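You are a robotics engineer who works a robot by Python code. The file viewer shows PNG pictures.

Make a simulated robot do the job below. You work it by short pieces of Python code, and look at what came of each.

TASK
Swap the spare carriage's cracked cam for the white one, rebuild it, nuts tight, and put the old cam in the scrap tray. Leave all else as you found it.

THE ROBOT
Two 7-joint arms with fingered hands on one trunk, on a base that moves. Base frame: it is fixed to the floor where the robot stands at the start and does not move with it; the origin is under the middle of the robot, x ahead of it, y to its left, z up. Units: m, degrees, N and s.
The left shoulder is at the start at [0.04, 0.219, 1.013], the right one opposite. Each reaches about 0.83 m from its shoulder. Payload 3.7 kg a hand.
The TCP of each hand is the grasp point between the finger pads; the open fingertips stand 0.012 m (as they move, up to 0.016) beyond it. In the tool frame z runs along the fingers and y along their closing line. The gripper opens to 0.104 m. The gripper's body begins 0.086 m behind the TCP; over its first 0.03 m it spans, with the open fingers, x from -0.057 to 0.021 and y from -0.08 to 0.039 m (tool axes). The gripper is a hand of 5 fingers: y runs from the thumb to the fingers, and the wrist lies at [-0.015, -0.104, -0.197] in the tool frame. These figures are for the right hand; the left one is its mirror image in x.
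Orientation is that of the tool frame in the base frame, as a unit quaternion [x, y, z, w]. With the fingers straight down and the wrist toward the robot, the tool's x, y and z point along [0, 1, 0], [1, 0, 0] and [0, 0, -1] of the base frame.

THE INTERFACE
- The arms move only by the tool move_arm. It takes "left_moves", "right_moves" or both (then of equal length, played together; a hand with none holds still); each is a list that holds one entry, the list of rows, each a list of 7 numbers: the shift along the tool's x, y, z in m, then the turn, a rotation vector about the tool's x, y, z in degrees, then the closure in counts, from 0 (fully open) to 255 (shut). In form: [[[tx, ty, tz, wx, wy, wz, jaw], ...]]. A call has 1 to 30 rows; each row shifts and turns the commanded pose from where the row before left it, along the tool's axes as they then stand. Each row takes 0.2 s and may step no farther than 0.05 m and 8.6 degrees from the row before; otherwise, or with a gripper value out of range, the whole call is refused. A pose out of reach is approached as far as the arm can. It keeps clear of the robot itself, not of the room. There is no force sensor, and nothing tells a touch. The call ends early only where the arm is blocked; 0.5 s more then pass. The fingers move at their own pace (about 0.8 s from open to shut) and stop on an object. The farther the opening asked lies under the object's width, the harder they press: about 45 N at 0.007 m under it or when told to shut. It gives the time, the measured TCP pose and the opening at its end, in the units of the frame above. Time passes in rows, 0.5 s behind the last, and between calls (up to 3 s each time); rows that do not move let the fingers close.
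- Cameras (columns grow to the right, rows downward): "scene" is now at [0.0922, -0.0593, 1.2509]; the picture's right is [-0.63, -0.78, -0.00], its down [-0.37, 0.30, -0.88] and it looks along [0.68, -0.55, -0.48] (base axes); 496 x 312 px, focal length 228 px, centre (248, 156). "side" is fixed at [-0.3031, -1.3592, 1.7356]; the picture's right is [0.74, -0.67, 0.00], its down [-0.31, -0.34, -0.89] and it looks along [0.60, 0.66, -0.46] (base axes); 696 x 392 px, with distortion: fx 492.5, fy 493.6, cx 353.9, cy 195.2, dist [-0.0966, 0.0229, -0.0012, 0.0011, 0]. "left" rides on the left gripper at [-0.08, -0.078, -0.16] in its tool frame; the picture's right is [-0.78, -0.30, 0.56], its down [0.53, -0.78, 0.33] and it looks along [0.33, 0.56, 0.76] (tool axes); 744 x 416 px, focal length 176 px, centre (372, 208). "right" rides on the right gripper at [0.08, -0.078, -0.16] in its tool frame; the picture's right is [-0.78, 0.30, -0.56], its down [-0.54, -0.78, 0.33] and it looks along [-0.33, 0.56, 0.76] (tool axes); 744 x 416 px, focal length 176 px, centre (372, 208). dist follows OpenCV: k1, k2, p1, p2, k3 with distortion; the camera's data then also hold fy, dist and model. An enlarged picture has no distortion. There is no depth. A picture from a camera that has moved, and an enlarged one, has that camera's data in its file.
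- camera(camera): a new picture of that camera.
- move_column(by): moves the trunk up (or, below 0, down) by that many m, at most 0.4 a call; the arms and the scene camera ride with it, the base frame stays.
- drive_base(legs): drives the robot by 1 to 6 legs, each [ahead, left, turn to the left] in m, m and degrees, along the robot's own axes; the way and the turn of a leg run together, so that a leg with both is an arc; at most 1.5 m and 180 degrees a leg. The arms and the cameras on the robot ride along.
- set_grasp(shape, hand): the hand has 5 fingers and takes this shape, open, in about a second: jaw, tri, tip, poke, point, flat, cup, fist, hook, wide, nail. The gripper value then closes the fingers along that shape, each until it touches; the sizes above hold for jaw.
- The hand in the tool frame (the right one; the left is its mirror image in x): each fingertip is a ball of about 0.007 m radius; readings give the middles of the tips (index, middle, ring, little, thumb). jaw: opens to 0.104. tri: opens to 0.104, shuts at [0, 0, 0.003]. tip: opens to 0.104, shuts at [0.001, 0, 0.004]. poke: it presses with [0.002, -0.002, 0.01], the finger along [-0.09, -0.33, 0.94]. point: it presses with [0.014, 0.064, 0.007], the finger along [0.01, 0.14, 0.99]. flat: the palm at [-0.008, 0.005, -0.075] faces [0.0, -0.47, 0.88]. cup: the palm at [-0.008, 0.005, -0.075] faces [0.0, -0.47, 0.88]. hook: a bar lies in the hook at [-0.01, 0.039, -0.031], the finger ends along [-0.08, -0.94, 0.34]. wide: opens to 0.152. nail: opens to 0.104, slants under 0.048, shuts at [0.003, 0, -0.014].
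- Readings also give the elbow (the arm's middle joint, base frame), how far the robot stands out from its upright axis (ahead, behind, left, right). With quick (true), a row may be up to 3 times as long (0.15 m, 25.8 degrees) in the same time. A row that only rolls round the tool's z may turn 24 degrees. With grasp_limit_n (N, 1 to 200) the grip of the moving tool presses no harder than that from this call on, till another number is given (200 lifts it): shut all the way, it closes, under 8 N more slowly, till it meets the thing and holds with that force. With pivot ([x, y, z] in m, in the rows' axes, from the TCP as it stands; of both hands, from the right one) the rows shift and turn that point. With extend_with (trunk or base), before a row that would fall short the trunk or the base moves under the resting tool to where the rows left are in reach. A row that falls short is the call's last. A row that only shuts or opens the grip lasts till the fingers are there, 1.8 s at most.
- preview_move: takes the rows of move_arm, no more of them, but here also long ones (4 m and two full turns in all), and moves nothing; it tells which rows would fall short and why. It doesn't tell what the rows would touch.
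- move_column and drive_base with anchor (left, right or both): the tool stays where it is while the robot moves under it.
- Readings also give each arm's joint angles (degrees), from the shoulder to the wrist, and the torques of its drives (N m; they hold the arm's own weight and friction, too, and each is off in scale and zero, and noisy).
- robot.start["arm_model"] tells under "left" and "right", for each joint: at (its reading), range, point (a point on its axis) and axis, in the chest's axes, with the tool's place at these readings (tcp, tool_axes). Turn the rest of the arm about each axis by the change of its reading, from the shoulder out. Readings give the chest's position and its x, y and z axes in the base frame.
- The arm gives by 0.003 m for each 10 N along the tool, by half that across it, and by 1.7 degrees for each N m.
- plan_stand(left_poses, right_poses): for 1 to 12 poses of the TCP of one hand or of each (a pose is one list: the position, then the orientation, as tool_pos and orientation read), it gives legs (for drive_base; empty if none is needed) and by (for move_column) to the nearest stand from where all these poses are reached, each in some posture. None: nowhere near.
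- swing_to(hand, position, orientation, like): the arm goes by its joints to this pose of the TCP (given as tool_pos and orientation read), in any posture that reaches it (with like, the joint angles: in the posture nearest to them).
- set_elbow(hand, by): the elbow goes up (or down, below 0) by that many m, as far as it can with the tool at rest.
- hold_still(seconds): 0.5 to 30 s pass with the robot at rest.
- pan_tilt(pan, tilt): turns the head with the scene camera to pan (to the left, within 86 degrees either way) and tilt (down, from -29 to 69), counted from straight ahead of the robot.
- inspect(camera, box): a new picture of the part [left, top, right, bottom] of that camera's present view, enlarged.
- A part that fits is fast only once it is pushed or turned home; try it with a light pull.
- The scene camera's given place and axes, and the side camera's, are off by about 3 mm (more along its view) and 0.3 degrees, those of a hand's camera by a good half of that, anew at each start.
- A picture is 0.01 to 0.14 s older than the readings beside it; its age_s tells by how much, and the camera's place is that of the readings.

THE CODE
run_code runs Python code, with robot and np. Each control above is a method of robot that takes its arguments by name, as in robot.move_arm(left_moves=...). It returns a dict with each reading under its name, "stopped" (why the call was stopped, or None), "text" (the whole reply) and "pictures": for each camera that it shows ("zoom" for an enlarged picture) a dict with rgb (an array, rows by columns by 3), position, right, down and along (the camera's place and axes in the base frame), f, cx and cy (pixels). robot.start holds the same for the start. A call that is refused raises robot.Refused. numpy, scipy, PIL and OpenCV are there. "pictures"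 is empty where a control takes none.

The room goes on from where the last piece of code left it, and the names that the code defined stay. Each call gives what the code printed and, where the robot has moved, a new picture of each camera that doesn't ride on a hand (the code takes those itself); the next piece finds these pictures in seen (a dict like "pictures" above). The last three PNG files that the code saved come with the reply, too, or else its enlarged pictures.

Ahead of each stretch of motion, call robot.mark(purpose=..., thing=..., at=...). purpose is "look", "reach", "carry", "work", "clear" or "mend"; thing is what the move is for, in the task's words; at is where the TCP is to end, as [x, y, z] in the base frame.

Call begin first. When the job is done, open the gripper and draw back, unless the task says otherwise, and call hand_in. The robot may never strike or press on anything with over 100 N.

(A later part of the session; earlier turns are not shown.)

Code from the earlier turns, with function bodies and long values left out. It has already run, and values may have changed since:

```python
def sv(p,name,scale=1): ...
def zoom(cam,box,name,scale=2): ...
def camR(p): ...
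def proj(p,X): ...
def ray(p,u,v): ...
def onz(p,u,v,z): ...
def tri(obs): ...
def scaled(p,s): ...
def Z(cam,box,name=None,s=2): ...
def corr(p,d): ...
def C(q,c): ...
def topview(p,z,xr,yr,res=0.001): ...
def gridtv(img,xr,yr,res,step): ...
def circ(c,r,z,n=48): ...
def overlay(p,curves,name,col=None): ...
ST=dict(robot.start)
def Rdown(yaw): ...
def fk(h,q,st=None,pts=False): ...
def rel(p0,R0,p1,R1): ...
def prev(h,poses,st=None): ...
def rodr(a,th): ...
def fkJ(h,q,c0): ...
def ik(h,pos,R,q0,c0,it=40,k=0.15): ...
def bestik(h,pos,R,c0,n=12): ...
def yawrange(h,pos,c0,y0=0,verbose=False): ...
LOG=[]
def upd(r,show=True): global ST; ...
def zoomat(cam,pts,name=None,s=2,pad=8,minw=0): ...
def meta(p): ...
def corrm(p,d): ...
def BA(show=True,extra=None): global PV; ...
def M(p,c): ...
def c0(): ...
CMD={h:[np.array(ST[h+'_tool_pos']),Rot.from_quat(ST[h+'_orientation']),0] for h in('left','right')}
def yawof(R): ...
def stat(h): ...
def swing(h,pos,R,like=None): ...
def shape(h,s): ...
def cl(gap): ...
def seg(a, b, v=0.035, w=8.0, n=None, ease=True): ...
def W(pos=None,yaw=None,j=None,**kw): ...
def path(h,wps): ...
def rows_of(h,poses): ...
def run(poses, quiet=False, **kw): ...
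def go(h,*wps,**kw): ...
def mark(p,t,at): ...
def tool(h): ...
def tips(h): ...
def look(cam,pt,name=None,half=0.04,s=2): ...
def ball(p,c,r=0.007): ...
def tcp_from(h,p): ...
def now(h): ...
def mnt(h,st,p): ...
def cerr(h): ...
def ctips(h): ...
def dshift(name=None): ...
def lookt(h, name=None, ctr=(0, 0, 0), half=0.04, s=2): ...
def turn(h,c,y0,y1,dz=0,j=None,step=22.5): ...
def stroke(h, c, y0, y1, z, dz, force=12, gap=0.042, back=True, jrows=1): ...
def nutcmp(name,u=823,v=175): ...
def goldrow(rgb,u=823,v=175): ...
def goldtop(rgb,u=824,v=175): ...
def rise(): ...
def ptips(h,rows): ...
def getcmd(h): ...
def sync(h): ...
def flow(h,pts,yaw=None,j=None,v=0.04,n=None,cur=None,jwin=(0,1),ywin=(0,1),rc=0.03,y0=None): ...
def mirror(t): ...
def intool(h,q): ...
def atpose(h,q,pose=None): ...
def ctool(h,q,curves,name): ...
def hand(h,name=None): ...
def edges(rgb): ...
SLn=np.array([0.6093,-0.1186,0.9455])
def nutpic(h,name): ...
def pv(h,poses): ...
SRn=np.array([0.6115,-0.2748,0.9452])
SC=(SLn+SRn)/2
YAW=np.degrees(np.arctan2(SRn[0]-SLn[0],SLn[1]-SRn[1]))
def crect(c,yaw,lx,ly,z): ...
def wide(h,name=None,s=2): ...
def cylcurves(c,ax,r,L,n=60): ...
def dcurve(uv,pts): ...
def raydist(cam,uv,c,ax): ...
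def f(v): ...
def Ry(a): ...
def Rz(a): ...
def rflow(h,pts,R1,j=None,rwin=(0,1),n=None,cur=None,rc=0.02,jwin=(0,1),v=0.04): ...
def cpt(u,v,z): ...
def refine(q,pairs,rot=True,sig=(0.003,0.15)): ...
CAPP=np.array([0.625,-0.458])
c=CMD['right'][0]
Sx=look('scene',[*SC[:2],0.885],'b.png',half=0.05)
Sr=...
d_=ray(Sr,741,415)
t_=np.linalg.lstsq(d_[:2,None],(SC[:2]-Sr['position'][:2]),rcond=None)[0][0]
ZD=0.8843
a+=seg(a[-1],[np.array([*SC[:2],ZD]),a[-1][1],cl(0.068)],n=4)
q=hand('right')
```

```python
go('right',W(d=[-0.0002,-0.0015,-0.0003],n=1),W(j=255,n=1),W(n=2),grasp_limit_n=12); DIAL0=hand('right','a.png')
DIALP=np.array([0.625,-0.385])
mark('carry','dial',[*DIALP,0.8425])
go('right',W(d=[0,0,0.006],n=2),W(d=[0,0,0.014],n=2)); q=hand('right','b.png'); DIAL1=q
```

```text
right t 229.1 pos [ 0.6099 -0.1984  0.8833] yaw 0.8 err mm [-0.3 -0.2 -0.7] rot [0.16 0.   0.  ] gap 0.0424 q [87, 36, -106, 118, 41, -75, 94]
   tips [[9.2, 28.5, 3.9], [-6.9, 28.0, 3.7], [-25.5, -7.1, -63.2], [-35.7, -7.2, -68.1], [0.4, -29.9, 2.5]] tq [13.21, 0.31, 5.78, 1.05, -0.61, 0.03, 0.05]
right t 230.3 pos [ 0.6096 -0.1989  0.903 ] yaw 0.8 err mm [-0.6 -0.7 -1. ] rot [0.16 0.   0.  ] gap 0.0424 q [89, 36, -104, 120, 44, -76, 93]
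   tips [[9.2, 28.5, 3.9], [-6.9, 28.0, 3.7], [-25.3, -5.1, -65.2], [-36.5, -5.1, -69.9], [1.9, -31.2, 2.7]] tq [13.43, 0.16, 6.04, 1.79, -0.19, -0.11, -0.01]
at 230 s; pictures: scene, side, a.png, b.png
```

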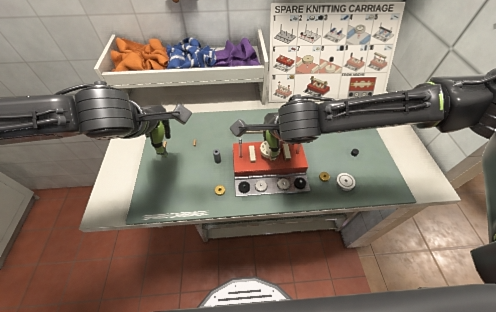

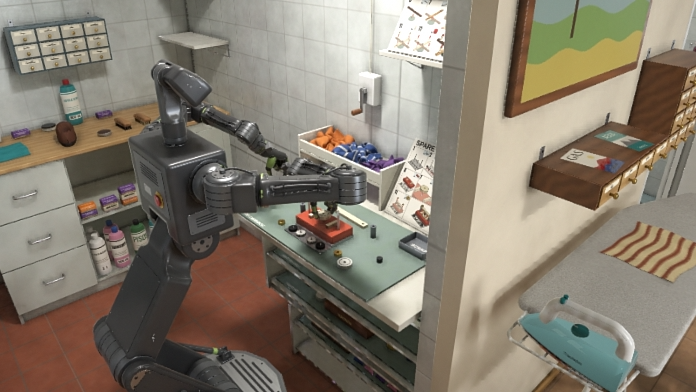

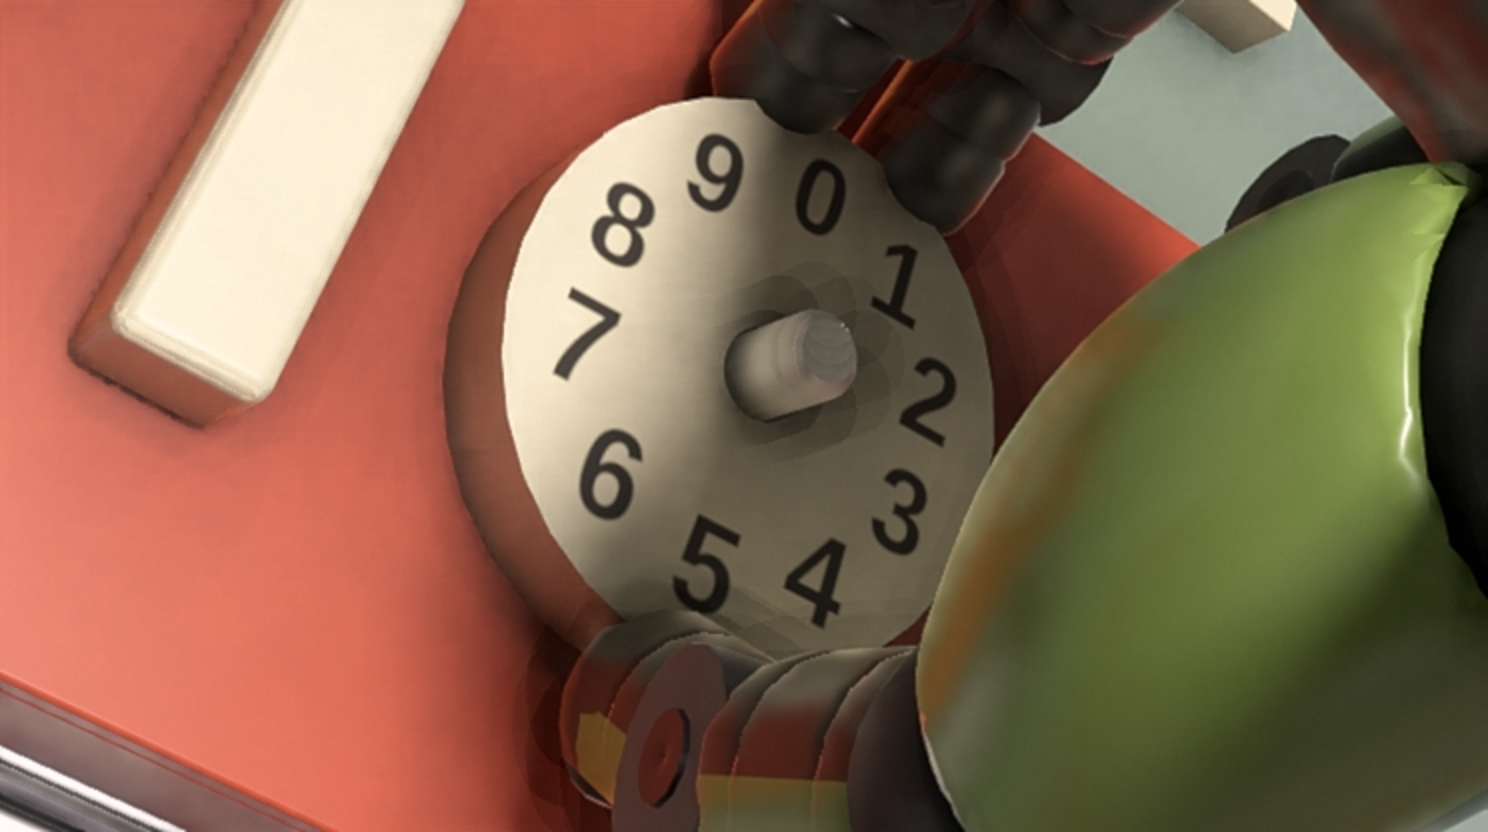

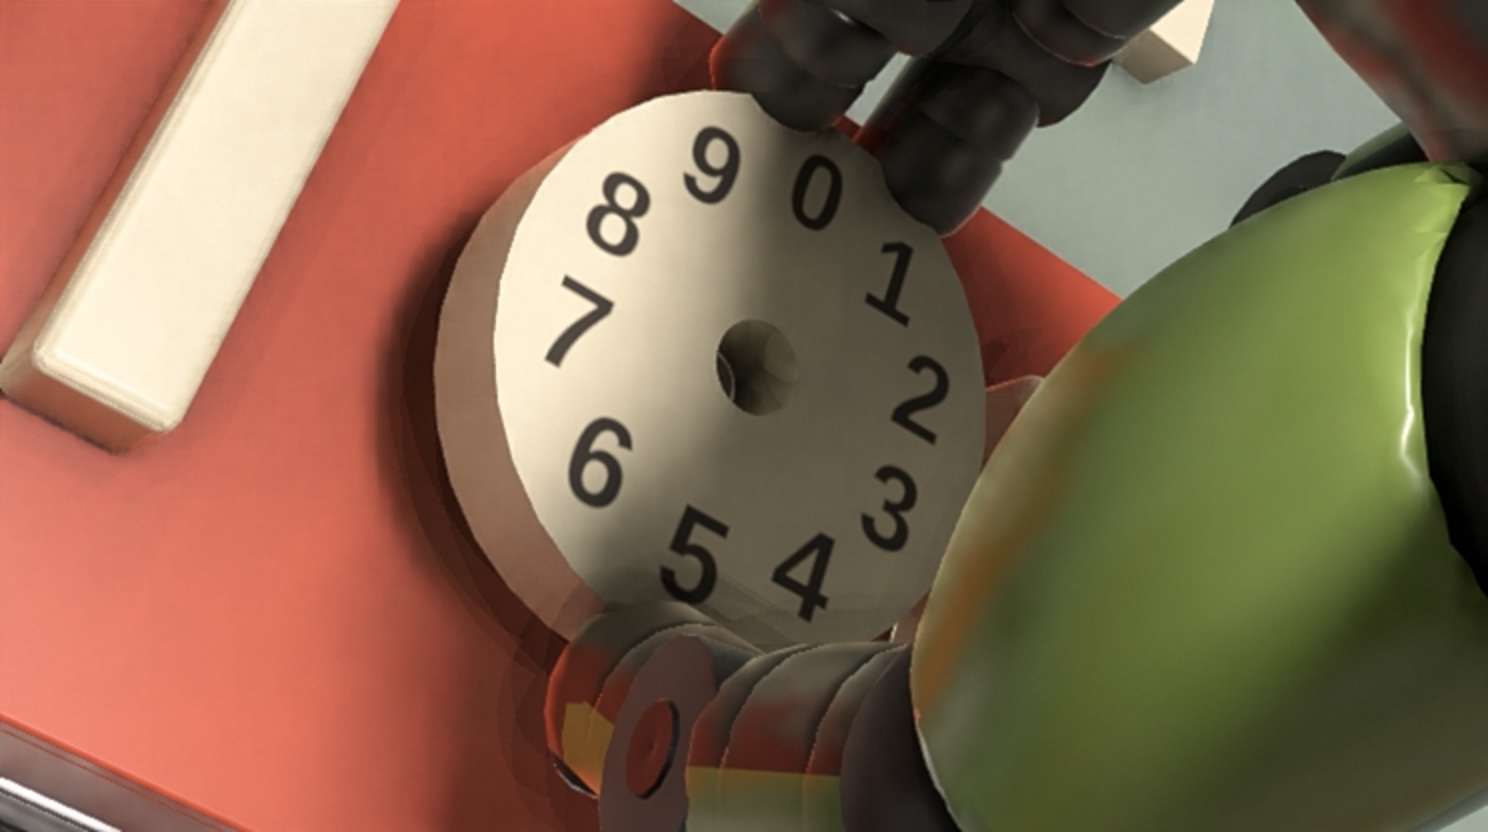

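```python
c=CMD['right'][0]
a=flow('right',[[*c[:2],0.978],[0.62,-0.34,0.975],[*DIALP,0.93],[*DIALP,0.852]],rc=0.04)
a+=seg(a[-1],[np.array([*DIALP,0.8432]),a[-1][1],255],n=3)
assert pv('right',a)
run({'right':a}); q=hand('right','a.png'); assert ST['right_finger_gap']>0.035
go('right',W(j=cl(0.068),n=1),quiet=True); DIALH=hand('right','b.png'); DIALPOSE=list(CMD['right'])
```

```text
right t 233.8 pos [ 0.6258 -0.3857  0.8425] yaw 0.8 err mm [ 0.8 -0.7 -0.7] rot [0.16 0.   0.  ] gap 0.0 q [83, 65, -108, 115, 39, -51, 72]
   tips [[9.0, 3.7, 4.4], [-8.1, 0.9, 2.7], [-25.6, -7.1, -59.0], [-36.3, -7.5, -64.5], [1.0, -3.0, 2.0]] tq [10.17, 0.85, 5.4, 0.82, -0.42, 0.11, 0.01]
Traceback (most recent call last):
  File "code77", line 6, in <module>
    run({'right':a}); q=hand('right','a.png'); assert ST['right_finger_gap']>0.035
                                                      ^^^^^^^^^^^^^^^^^^^^^^^^^^^^
AssertionError
at 234 s; pictures: scene, side, a.png
```

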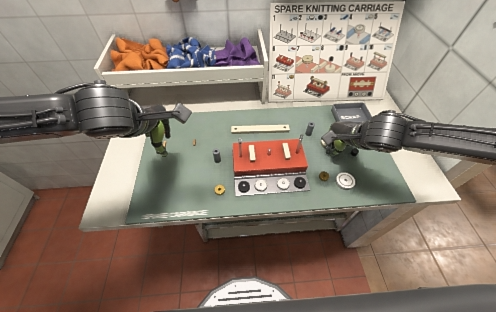

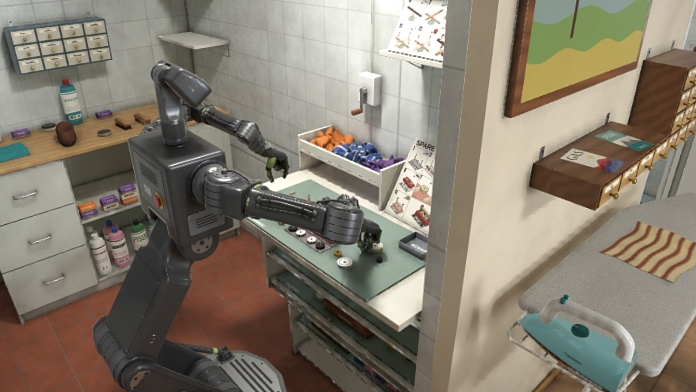

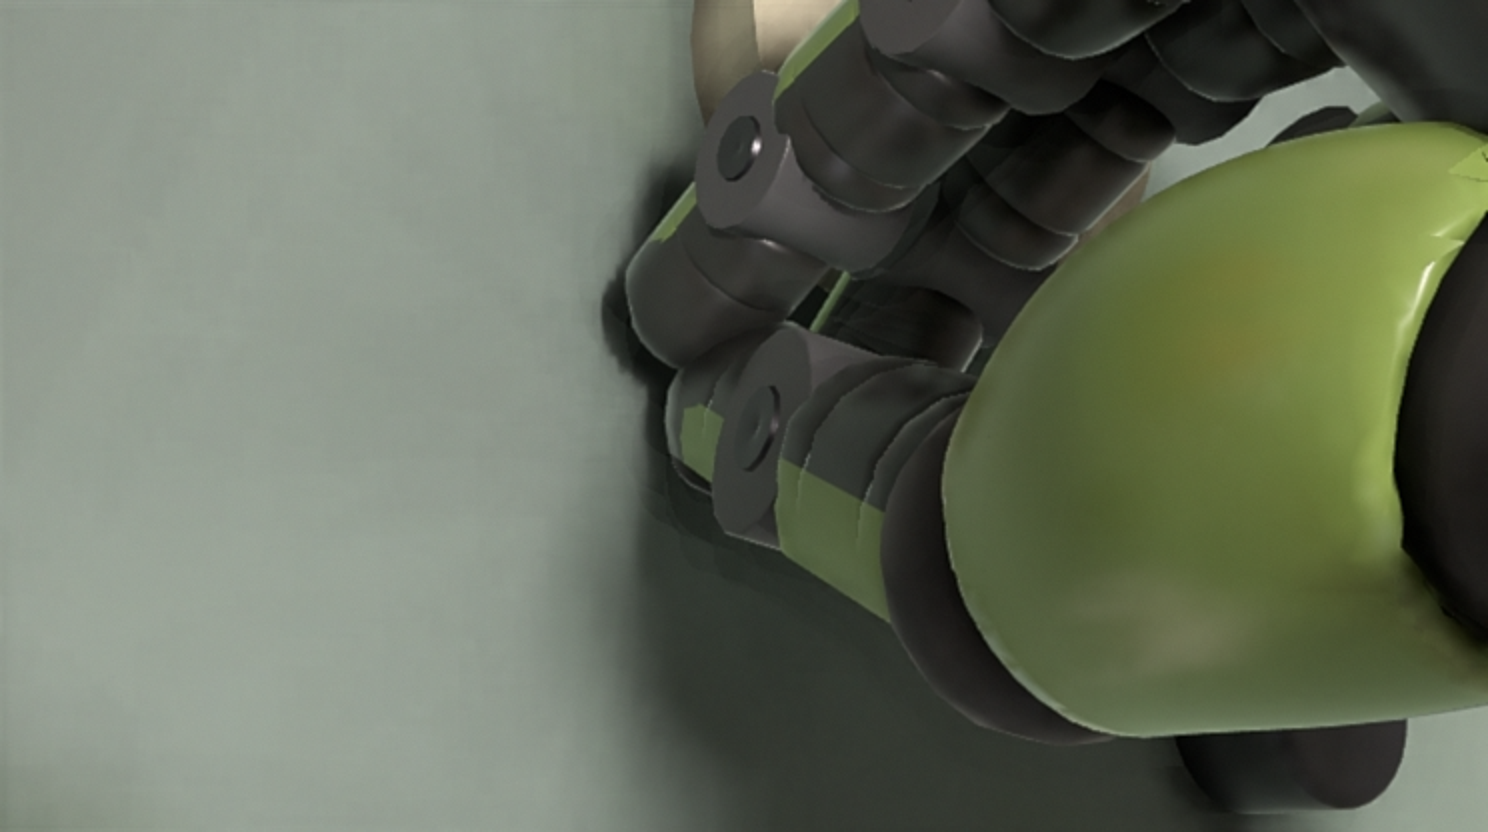

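```python
q=look('right',[0.665,-0.385,0.84],'a.png',half=0.05); Dx=look('side',[0.66,-0.39,0.85],'b.png',half=0.04); Sx=look('scene',[0.66,-0.39,0.84],'c.png',half=0.05)
print(LOG[-1]['text'])
```

```text
t: 233.8
left_tool_pos: [0.6017, 0.0608, 0.9485]
left_orientation: [0.705, 0.709, 0.0, -0.002]
left_finger_gap: 0.0385
left_shape: tip
left_fingertips: [[-0.0007, 0.0271, 0.0036], [0.0073, -0.0038, -0.0471], [0.0248, -0.0068, -0.0546], [0.0359, -0.0088, -0.0617], [0.0, -0.0279, 0.0024]]
left_joint angles: [97.9, 51.3, -105.1, 126.3, 51.3, -72.7, 83.6]
left_joint torques: [12.08, -1.73, 5.92, -1.01, -0.84, 0.12, 0.12]
left_elbow: [0.4002, 0.3468, 1.2012]
right_tool_pos: [0.6258, -0.3857, 0.8425]
right_orientation: [0.702, 0.712, 0.001, -0.001]
right_finger_gap: 0.0
right_shape: tri
right_fingertips: [[0.009, 0.0037, 0.0044], [-0.0081, 0.0009, 0.0027], [-0.0256, -0.0071, -0.059], [-0.0363, -0.0075, -0.0645], [0.001, -0.003, 0.002]]
right_joint angles: [82.9, 65.1, -108.0, 114.6, 38.7, -50.8, 71.5]
right_joint torques: [10.17, 0.85, 5.4, 0.82, -0.42, 0.11, 0.01]
right_elbow: [0.3378, -0.6076, 1.1482]
right joints allow a turn about the tool's z of: [130.0, -30.0]
trunk travel left (down, up): [-0.413, 0.059]
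robot x, y, heading: [0.148, -0.111, 0.2]
stands out: [0.521, 0.336, 0.523, 0.571]
chest position: [0.1507, -0.109, 1.1738]
chest axes: [[1.0, 0.0038, -0.0018], [-0.0038, 1.0, 0.0003], [0.0018, -0.0003, 1.0]]
head pan, tilt: [-4.1, 53.9]
at 234 s; pictures: a.png, b.png, c.png
```

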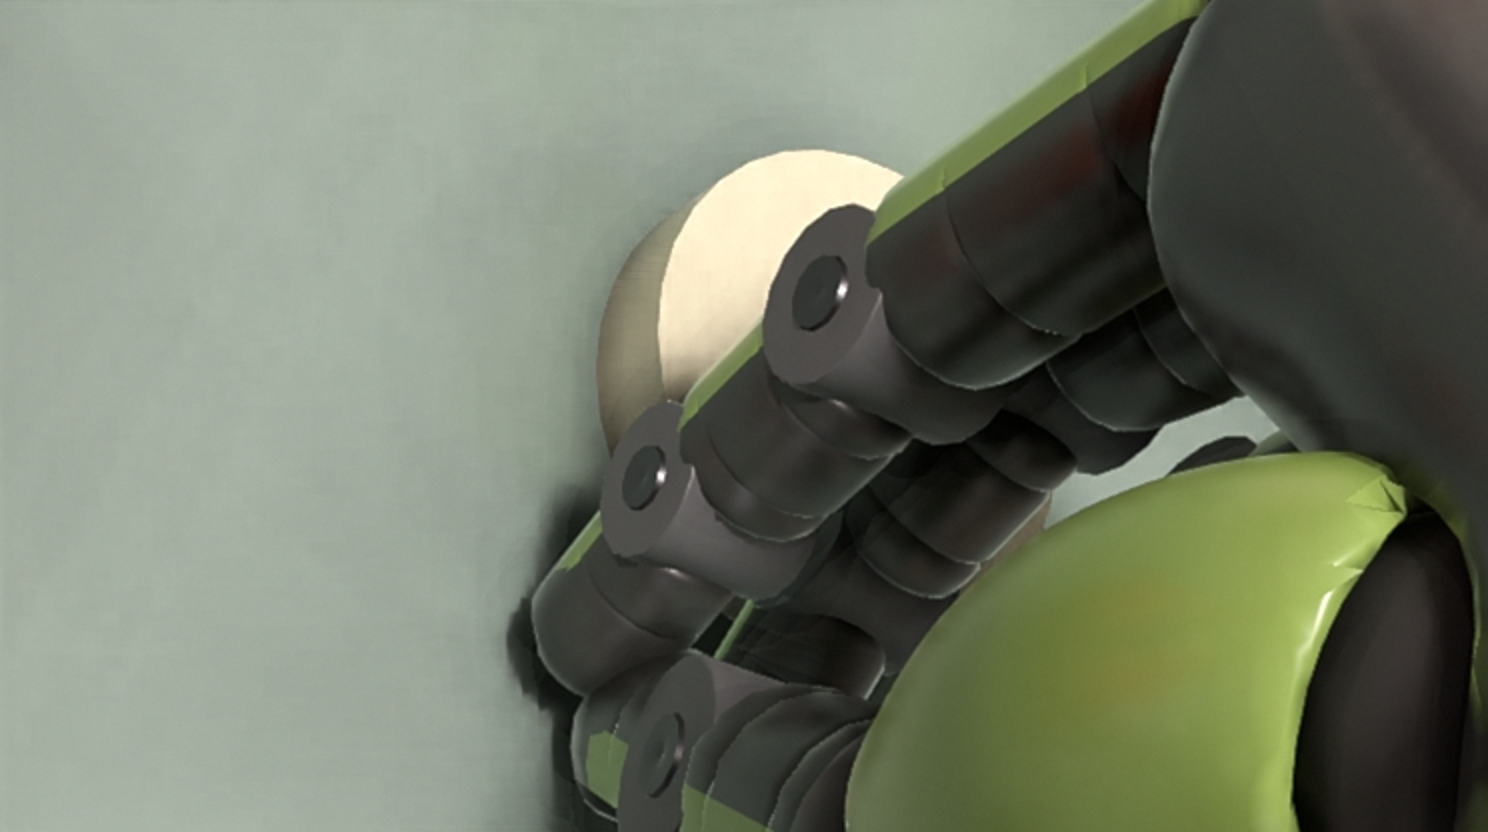

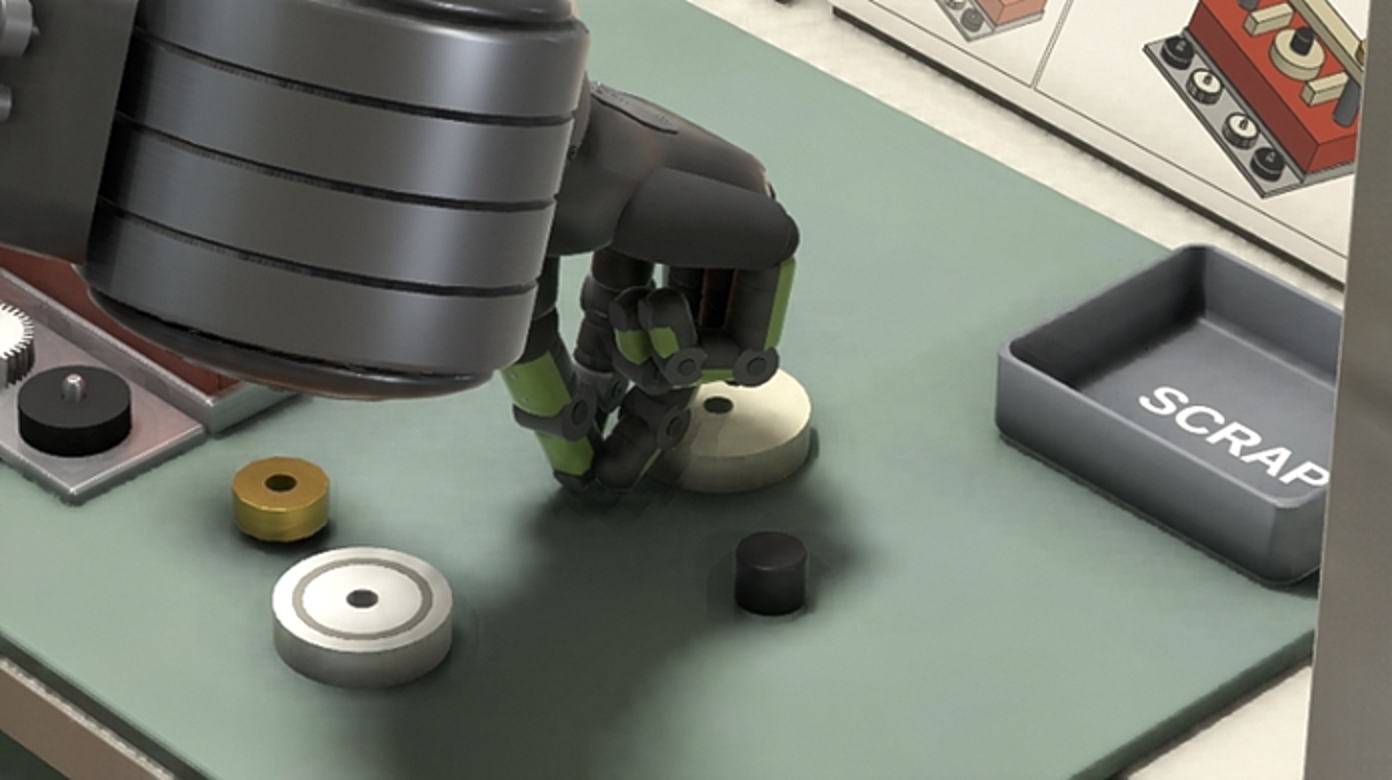

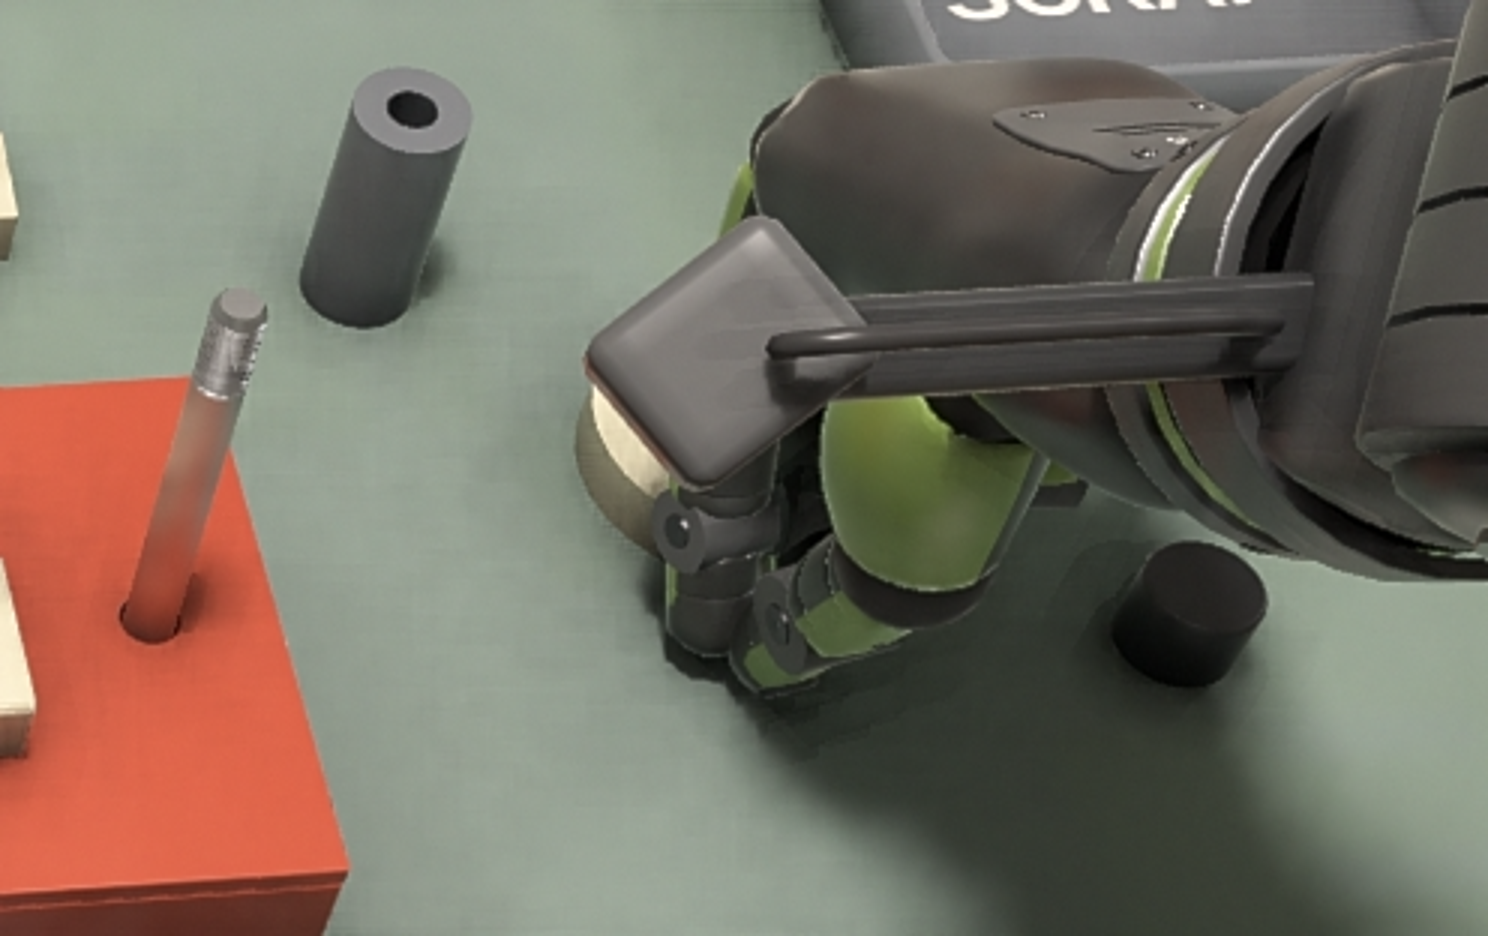

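```python
print('dial',onz(Dx,717,405,0.8425))
DIALP=onz(Dx,717,405,0.8425)[:2]
shape('left','tri'); sync('left'); sync('right')
mark('reach','cover',[*SC[:2],0.866])
pr_=flow('right',[[0.622,-0.387,0.885],[0.60,-0.47,0.935]],yaw=0,j=cl(0.07),jwin=(0.5,1),n=7)
CG=SC[:2]+Rz(YAW).apply([-0.001,0,0])[:2]
pl_=flow('left',[[0.605,-0.04,0.985],[*CG,0.985],[*CG,0.90]],yaw=YAW,j=0,n=13,rc=0.04)
pl_+=seg(pl_[-1],[np.array([*CG,0.889]),pl_[-1][1],0],n=2)
assert pv('left',pl_) and pv('right',pr_)
run({'left':pl_,'right':pr_}); cerr('left')
q=wide('left'); overlay(atpose('left',q),[SLn[None],SRn[None],np.array([[*SC[:2],0.8944]]),crect(SC,YAW,0.095,0.196,0.872)],'a.png')
```

```text
dial [ 0.66865333 -0.39277835  0.8425    ]
left cmd [0.6    0.06   0.9499] diff mm [-0.02  0.02 -0.07] rot [ 0.04 -0.14  0.09] rms 0.31
  tips [[-7.8, 56.0, 4.0], [9.2, 58.4, 3.9], [25.3, -7.0, -55.0], [36.3, -9.0, -61.0], [0.2, -59.0, 2.1]]
right cmd [ 0.6247 -0.3848  0.8431] diff mm [-0.3   0.23 -0.1 ] rot [-0.02  0.06  0.06] rms 0.27
  tips [[9.1, 2.8, 4.0], [-8.9, 2.0, 3.0], [-24.7, -4.6, -65.8], [-36.7, -5.0, -70.9], [1.0, -2.7, 2.0]]
left t 239.7 pos [ 0.6092 -0.1976  0.8895] yaw 0.8 err mm [-0.2 -0.9  0.5] rot [0.24 0.08 0.  ] gap 0.0973 q [89, 2, -105, 96, 50, -81, 103]
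   tips [[-8.0, 56.3, 4.1], [7.8, 59.2, 3.7], [24.8, -6.8, -54.6], [35.9, -8.8, -61.7], [1.0, -59.1, 1.9]] tq [14.66, -0.46, 6.57, -0.79, -0.85, 0.03, -0.03]
right t 239.7 pos [ 0.5991 -0.4709  0.9373] yaw 0.3 err mm [-0.9 -0.9  2.3] rot [0.08 0.08 0.32] gap 0.07 q [95, 83, -104, 119, 60, -54, 47]
   tips [[8.9, 41.7, 3.8], [-8.5, 42.1, 4.0], [-24.7, -7.2, -55.0], [-36.0, -8.6, -61.9], [-0.4, -43.7, 3.4]] tq [8.2, -1.16, 6.29, 0.18, -0.42, 0.54, 0.01]
  cam-tcp [ 0.609  -0.1964  0.8901] err [-0.4  0.3  1.1] rot [ 0.23 -0.01 -0.  ]
at 240 s; pictures: scene, side, a.png
```

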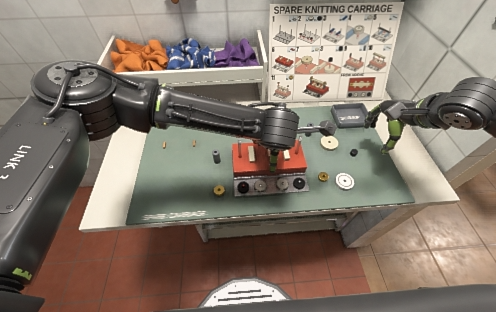

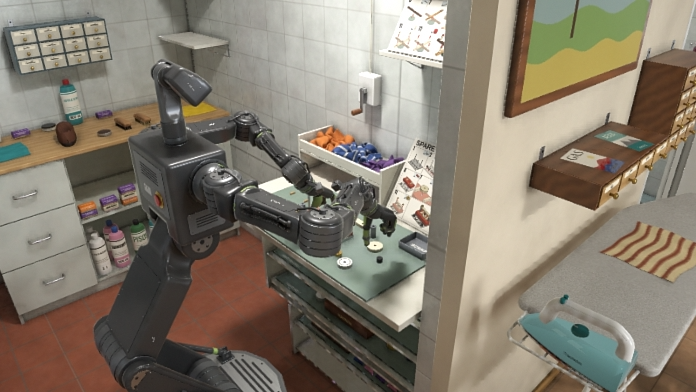

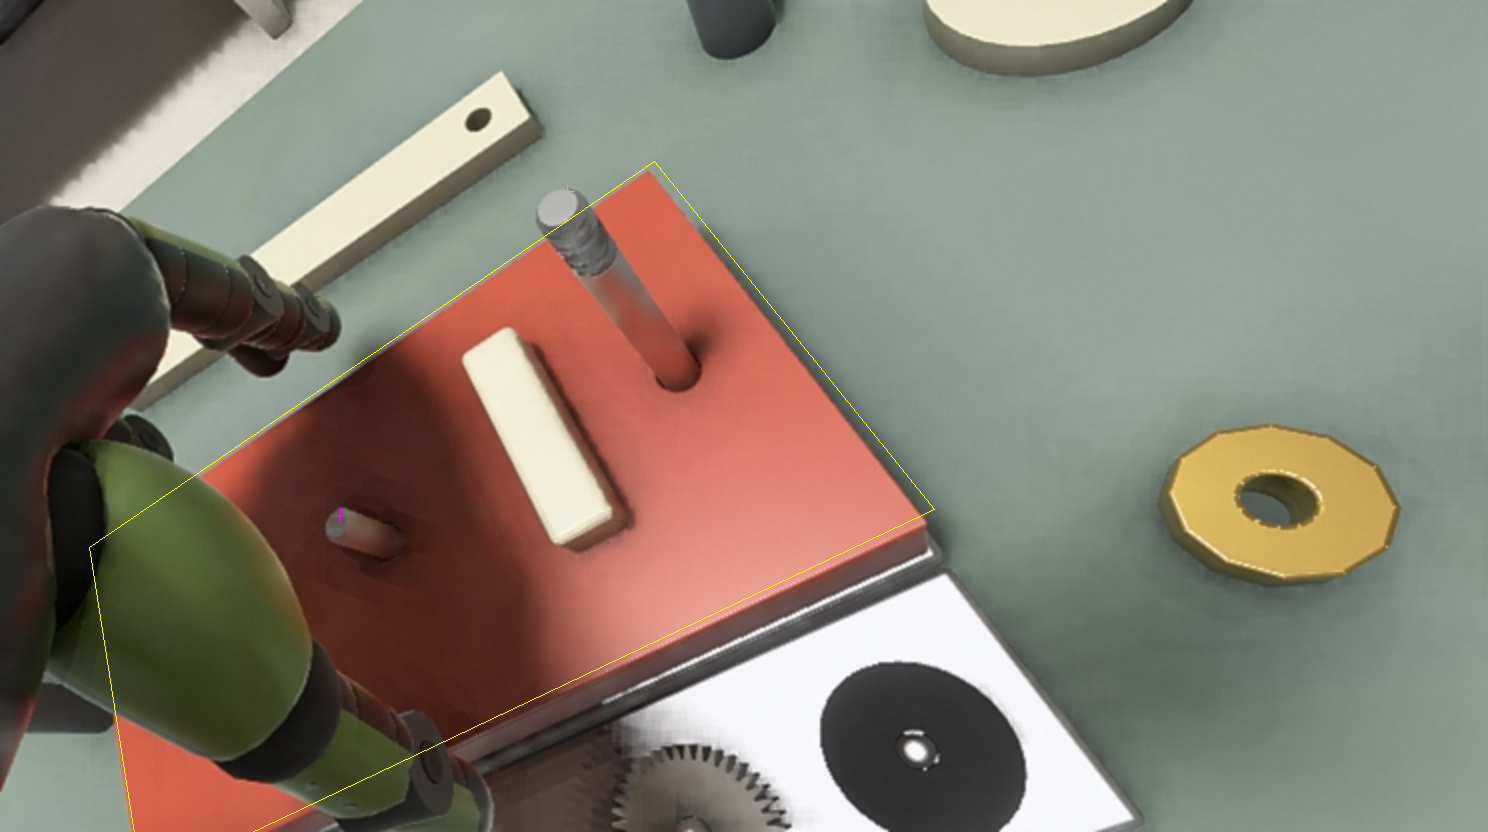

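```python
import inspect as _insp
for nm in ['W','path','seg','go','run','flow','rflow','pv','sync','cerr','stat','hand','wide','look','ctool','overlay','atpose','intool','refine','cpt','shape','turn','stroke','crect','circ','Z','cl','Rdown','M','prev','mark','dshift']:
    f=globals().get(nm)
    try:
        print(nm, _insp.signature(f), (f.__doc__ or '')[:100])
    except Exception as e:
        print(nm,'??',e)
print(CMD)
stat('left'); stat('right')
```

```text
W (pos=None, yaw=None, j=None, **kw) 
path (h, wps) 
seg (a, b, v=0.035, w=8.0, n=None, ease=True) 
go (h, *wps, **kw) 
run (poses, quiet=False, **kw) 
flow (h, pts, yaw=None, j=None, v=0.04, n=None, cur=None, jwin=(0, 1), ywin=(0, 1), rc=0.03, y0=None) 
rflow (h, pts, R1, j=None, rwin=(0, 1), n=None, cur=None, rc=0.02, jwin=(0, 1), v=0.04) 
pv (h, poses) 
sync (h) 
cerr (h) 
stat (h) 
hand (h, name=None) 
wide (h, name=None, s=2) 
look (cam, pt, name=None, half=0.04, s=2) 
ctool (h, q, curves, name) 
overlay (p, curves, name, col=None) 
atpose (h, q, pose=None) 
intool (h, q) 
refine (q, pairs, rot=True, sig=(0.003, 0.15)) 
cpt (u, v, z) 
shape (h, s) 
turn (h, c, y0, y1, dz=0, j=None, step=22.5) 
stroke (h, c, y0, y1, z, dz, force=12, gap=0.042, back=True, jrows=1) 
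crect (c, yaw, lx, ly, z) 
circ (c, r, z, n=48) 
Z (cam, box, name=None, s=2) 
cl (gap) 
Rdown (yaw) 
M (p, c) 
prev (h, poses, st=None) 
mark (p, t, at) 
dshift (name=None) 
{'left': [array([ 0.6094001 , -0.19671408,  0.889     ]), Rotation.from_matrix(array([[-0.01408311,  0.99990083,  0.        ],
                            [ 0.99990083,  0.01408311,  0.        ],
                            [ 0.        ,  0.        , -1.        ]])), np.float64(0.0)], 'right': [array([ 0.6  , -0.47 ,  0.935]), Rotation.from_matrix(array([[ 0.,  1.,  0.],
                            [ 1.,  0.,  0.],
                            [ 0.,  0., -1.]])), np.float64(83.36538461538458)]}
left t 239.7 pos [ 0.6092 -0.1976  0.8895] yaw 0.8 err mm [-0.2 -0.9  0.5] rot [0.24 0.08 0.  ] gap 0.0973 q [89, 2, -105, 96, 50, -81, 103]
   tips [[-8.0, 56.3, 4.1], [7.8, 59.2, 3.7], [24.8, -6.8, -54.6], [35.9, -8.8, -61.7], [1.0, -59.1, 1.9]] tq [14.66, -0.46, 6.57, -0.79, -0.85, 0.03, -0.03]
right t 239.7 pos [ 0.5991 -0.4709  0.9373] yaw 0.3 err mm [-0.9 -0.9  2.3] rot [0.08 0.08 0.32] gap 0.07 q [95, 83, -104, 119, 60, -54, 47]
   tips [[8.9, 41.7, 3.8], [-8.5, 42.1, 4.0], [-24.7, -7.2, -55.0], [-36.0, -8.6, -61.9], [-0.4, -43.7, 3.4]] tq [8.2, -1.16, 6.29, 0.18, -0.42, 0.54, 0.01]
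at 240 s; pictures: none, as the robot has not moved
```

```python
from PIL import Image
a=robot.camera(camera='scene')['pictures']['scene']['rgb']
Image.fromarray(np.asarray(a,dtype=np.uint8)).resize((1488,936),Image.LANCZOS).save('sc.png')
a=robot.camera(camera='side')['pictures']['side']['rgb']
Image.fromarray(np.asarray(a,dtype=np.uint8)).resize((1392,784),Image.LANCZOS).save('sd.png')
q=wide('left','wl.png')
```

```text
at 244 s; pictures: sc.png, sd.png, wl.png
```

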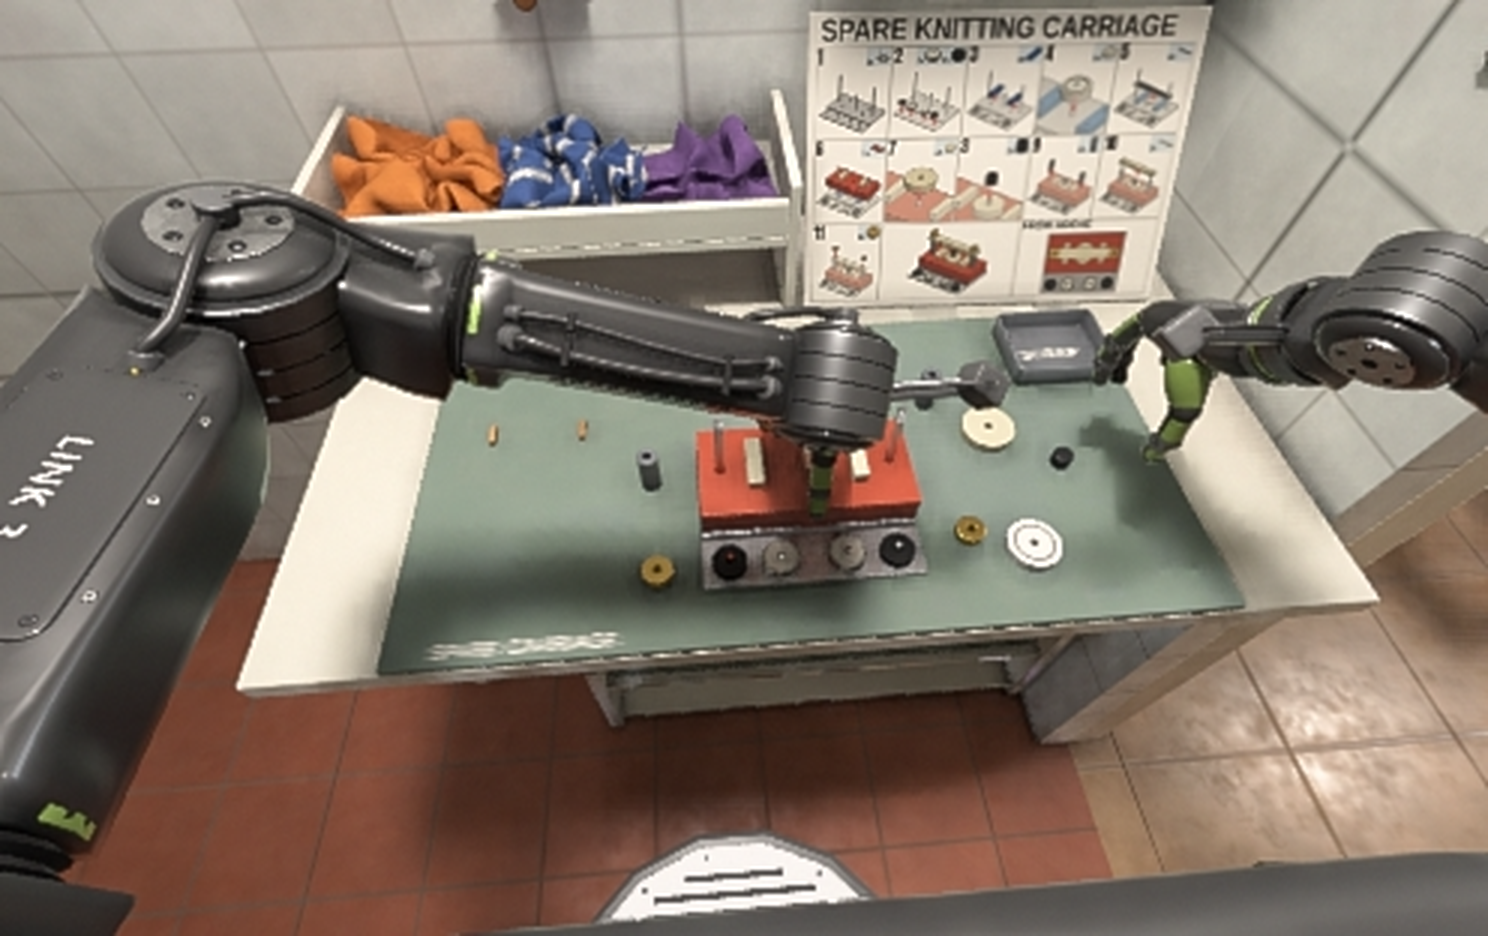

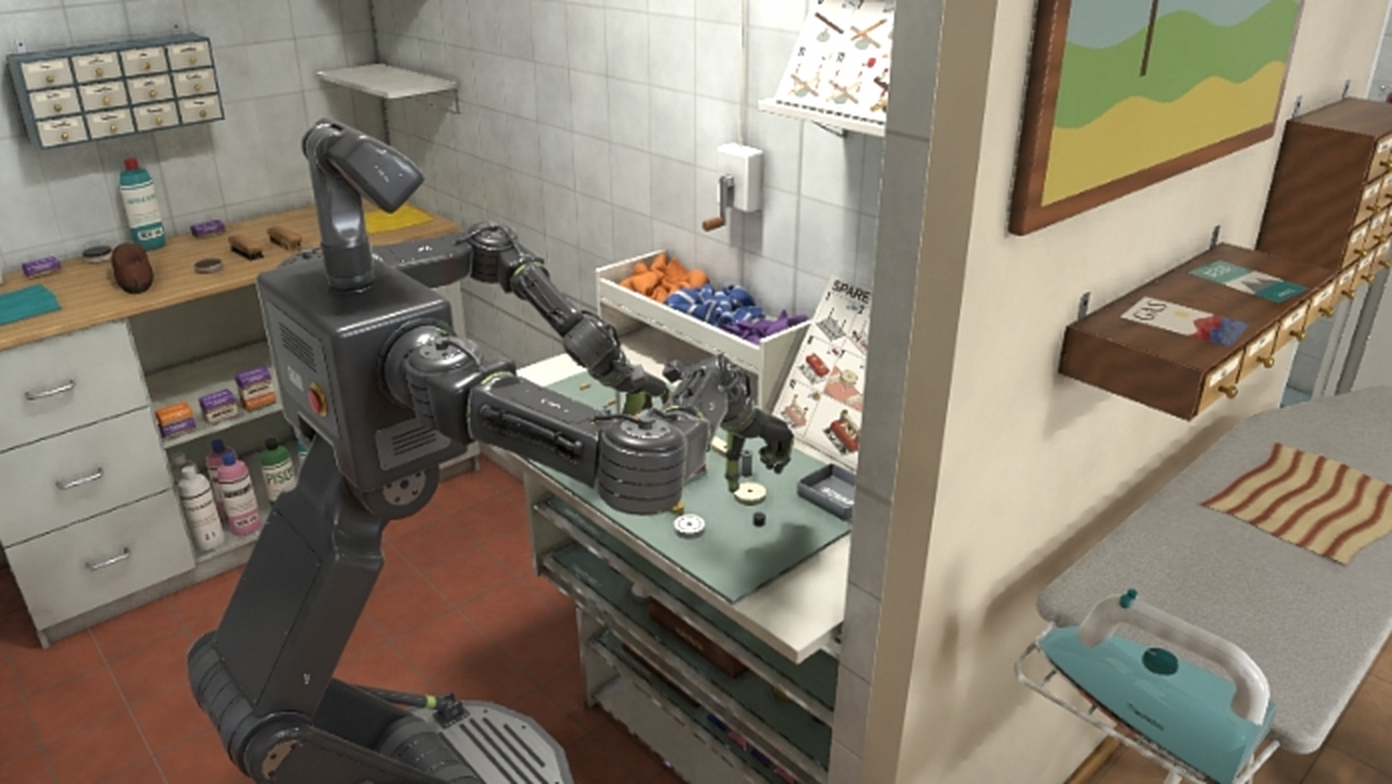

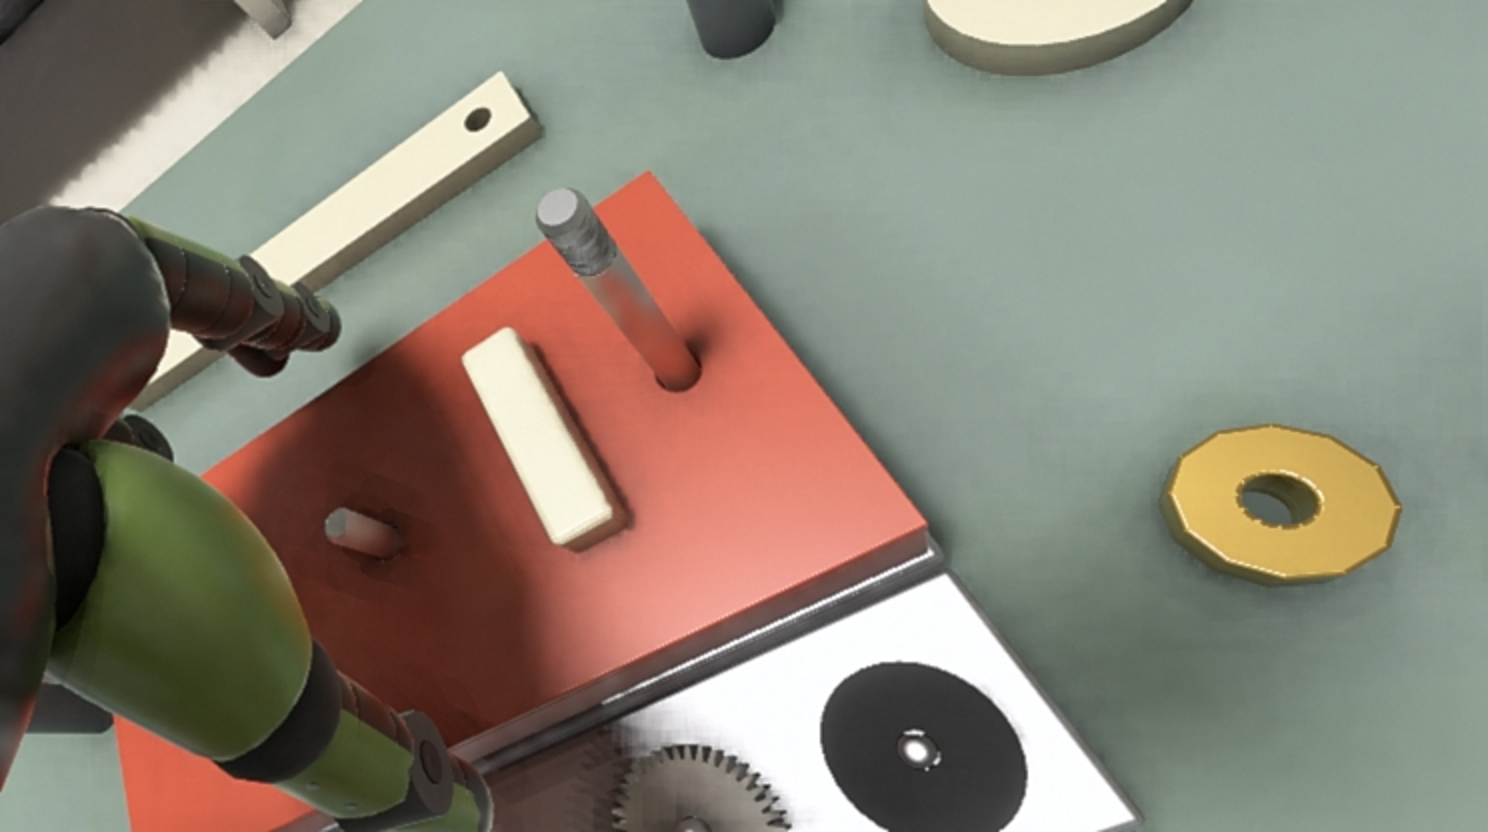

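```python
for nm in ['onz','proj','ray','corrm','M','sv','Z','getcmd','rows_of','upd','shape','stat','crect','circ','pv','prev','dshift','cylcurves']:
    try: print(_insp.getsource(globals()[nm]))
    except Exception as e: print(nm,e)
qa=atpose('left',q)
for nm,uv,z in [('studtop',(560,208),0.9452),('studbase',(678,369),0.872),('pintop',(337,523),0.8944),('c1',(650,171),0.872),('c2',(927,523),0.872)]:
    print(nm,np.round(onz(qa,uv,z),4))
print(SRn,SC,YAW,cpt(0.0475,-0.098,0.872),cpt(-0.0475,-0.098,0.872))
```

```text
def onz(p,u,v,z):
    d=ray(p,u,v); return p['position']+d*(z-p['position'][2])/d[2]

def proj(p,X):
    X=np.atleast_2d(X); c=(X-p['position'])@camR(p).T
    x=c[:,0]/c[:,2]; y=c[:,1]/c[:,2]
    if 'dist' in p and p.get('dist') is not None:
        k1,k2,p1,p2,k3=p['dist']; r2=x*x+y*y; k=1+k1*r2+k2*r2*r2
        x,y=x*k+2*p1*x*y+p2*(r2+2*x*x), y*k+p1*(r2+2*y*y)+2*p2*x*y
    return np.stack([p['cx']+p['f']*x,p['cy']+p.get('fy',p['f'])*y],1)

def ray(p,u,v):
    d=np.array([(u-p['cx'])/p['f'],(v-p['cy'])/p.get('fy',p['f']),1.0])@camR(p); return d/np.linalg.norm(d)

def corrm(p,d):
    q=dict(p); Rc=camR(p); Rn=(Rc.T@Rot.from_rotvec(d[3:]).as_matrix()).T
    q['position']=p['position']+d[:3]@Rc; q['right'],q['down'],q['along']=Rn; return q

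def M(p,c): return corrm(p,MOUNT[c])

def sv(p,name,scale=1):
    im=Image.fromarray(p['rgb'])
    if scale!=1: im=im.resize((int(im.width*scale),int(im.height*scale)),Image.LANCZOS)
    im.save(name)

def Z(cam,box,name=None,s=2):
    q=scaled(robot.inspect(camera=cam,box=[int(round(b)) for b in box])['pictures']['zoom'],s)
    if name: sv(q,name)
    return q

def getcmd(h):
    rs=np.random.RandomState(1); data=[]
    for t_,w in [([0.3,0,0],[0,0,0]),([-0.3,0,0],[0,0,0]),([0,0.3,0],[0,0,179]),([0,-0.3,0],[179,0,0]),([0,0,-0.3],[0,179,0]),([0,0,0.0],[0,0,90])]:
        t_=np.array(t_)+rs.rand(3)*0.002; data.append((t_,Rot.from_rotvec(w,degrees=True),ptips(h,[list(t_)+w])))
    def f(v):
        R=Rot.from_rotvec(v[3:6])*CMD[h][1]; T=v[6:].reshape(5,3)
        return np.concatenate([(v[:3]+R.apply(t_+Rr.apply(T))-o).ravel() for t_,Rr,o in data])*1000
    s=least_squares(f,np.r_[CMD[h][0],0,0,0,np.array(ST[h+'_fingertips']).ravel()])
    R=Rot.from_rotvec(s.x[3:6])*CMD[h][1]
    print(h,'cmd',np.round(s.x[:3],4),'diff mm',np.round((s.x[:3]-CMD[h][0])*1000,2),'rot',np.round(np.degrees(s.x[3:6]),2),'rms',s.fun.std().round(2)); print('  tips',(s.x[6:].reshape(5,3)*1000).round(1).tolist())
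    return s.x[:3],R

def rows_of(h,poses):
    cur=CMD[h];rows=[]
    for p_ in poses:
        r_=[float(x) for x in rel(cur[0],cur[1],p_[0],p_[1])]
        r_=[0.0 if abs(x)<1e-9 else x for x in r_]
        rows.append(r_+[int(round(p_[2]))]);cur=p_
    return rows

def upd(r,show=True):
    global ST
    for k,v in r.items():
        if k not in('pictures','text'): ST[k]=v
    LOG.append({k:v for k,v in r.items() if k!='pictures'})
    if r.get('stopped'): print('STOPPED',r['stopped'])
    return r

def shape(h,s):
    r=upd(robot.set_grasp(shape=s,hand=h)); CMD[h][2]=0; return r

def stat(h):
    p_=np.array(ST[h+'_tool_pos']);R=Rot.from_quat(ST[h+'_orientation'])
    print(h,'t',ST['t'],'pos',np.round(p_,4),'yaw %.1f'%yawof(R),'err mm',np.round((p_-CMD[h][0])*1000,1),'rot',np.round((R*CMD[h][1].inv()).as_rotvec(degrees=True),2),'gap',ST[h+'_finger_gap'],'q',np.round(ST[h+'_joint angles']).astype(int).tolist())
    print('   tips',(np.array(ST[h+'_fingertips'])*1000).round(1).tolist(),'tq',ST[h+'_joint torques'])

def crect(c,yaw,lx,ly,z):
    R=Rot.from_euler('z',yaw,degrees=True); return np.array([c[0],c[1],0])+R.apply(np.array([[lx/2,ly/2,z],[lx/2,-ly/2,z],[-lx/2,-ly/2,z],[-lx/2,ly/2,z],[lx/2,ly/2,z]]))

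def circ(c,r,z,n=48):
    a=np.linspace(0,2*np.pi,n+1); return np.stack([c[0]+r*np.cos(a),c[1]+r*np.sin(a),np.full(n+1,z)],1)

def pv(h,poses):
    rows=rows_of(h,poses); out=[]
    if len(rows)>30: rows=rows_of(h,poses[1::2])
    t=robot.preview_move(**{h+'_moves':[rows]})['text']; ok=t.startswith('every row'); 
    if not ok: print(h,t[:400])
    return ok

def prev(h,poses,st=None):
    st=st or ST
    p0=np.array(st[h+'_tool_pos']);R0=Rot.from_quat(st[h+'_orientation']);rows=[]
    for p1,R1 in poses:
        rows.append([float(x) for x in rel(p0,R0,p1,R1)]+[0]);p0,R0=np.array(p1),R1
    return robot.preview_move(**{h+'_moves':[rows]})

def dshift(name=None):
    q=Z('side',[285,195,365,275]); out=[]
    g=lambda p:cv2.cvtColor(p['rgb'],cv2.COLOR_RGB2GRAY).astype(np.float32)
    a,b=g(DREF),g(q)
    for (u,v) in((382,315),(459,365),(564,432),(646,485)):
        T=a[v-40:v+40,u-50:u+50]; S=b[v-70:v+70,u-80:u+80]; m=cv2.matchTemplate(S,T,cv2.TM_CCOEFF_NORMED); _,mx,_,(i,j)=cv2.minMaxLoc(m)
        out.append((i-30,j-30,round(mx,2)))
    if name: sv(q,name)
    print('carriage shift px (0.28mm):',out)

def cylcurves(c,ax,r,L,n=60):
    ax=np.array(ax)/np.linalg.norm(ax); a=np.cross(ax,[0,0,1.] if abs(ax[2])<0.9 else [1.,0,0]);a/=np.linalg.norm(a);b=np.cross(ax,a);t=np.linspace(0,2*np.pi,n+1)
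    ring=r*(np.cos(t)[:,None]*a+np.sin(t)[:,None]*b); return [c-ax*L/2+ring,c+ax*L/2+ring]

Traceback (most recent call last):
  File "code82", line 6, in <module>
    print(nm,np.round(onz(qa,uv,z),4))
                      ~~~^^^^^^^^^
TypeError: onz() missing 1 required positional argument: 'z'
at 244 s; pictures: none, as the robot has not moved
```

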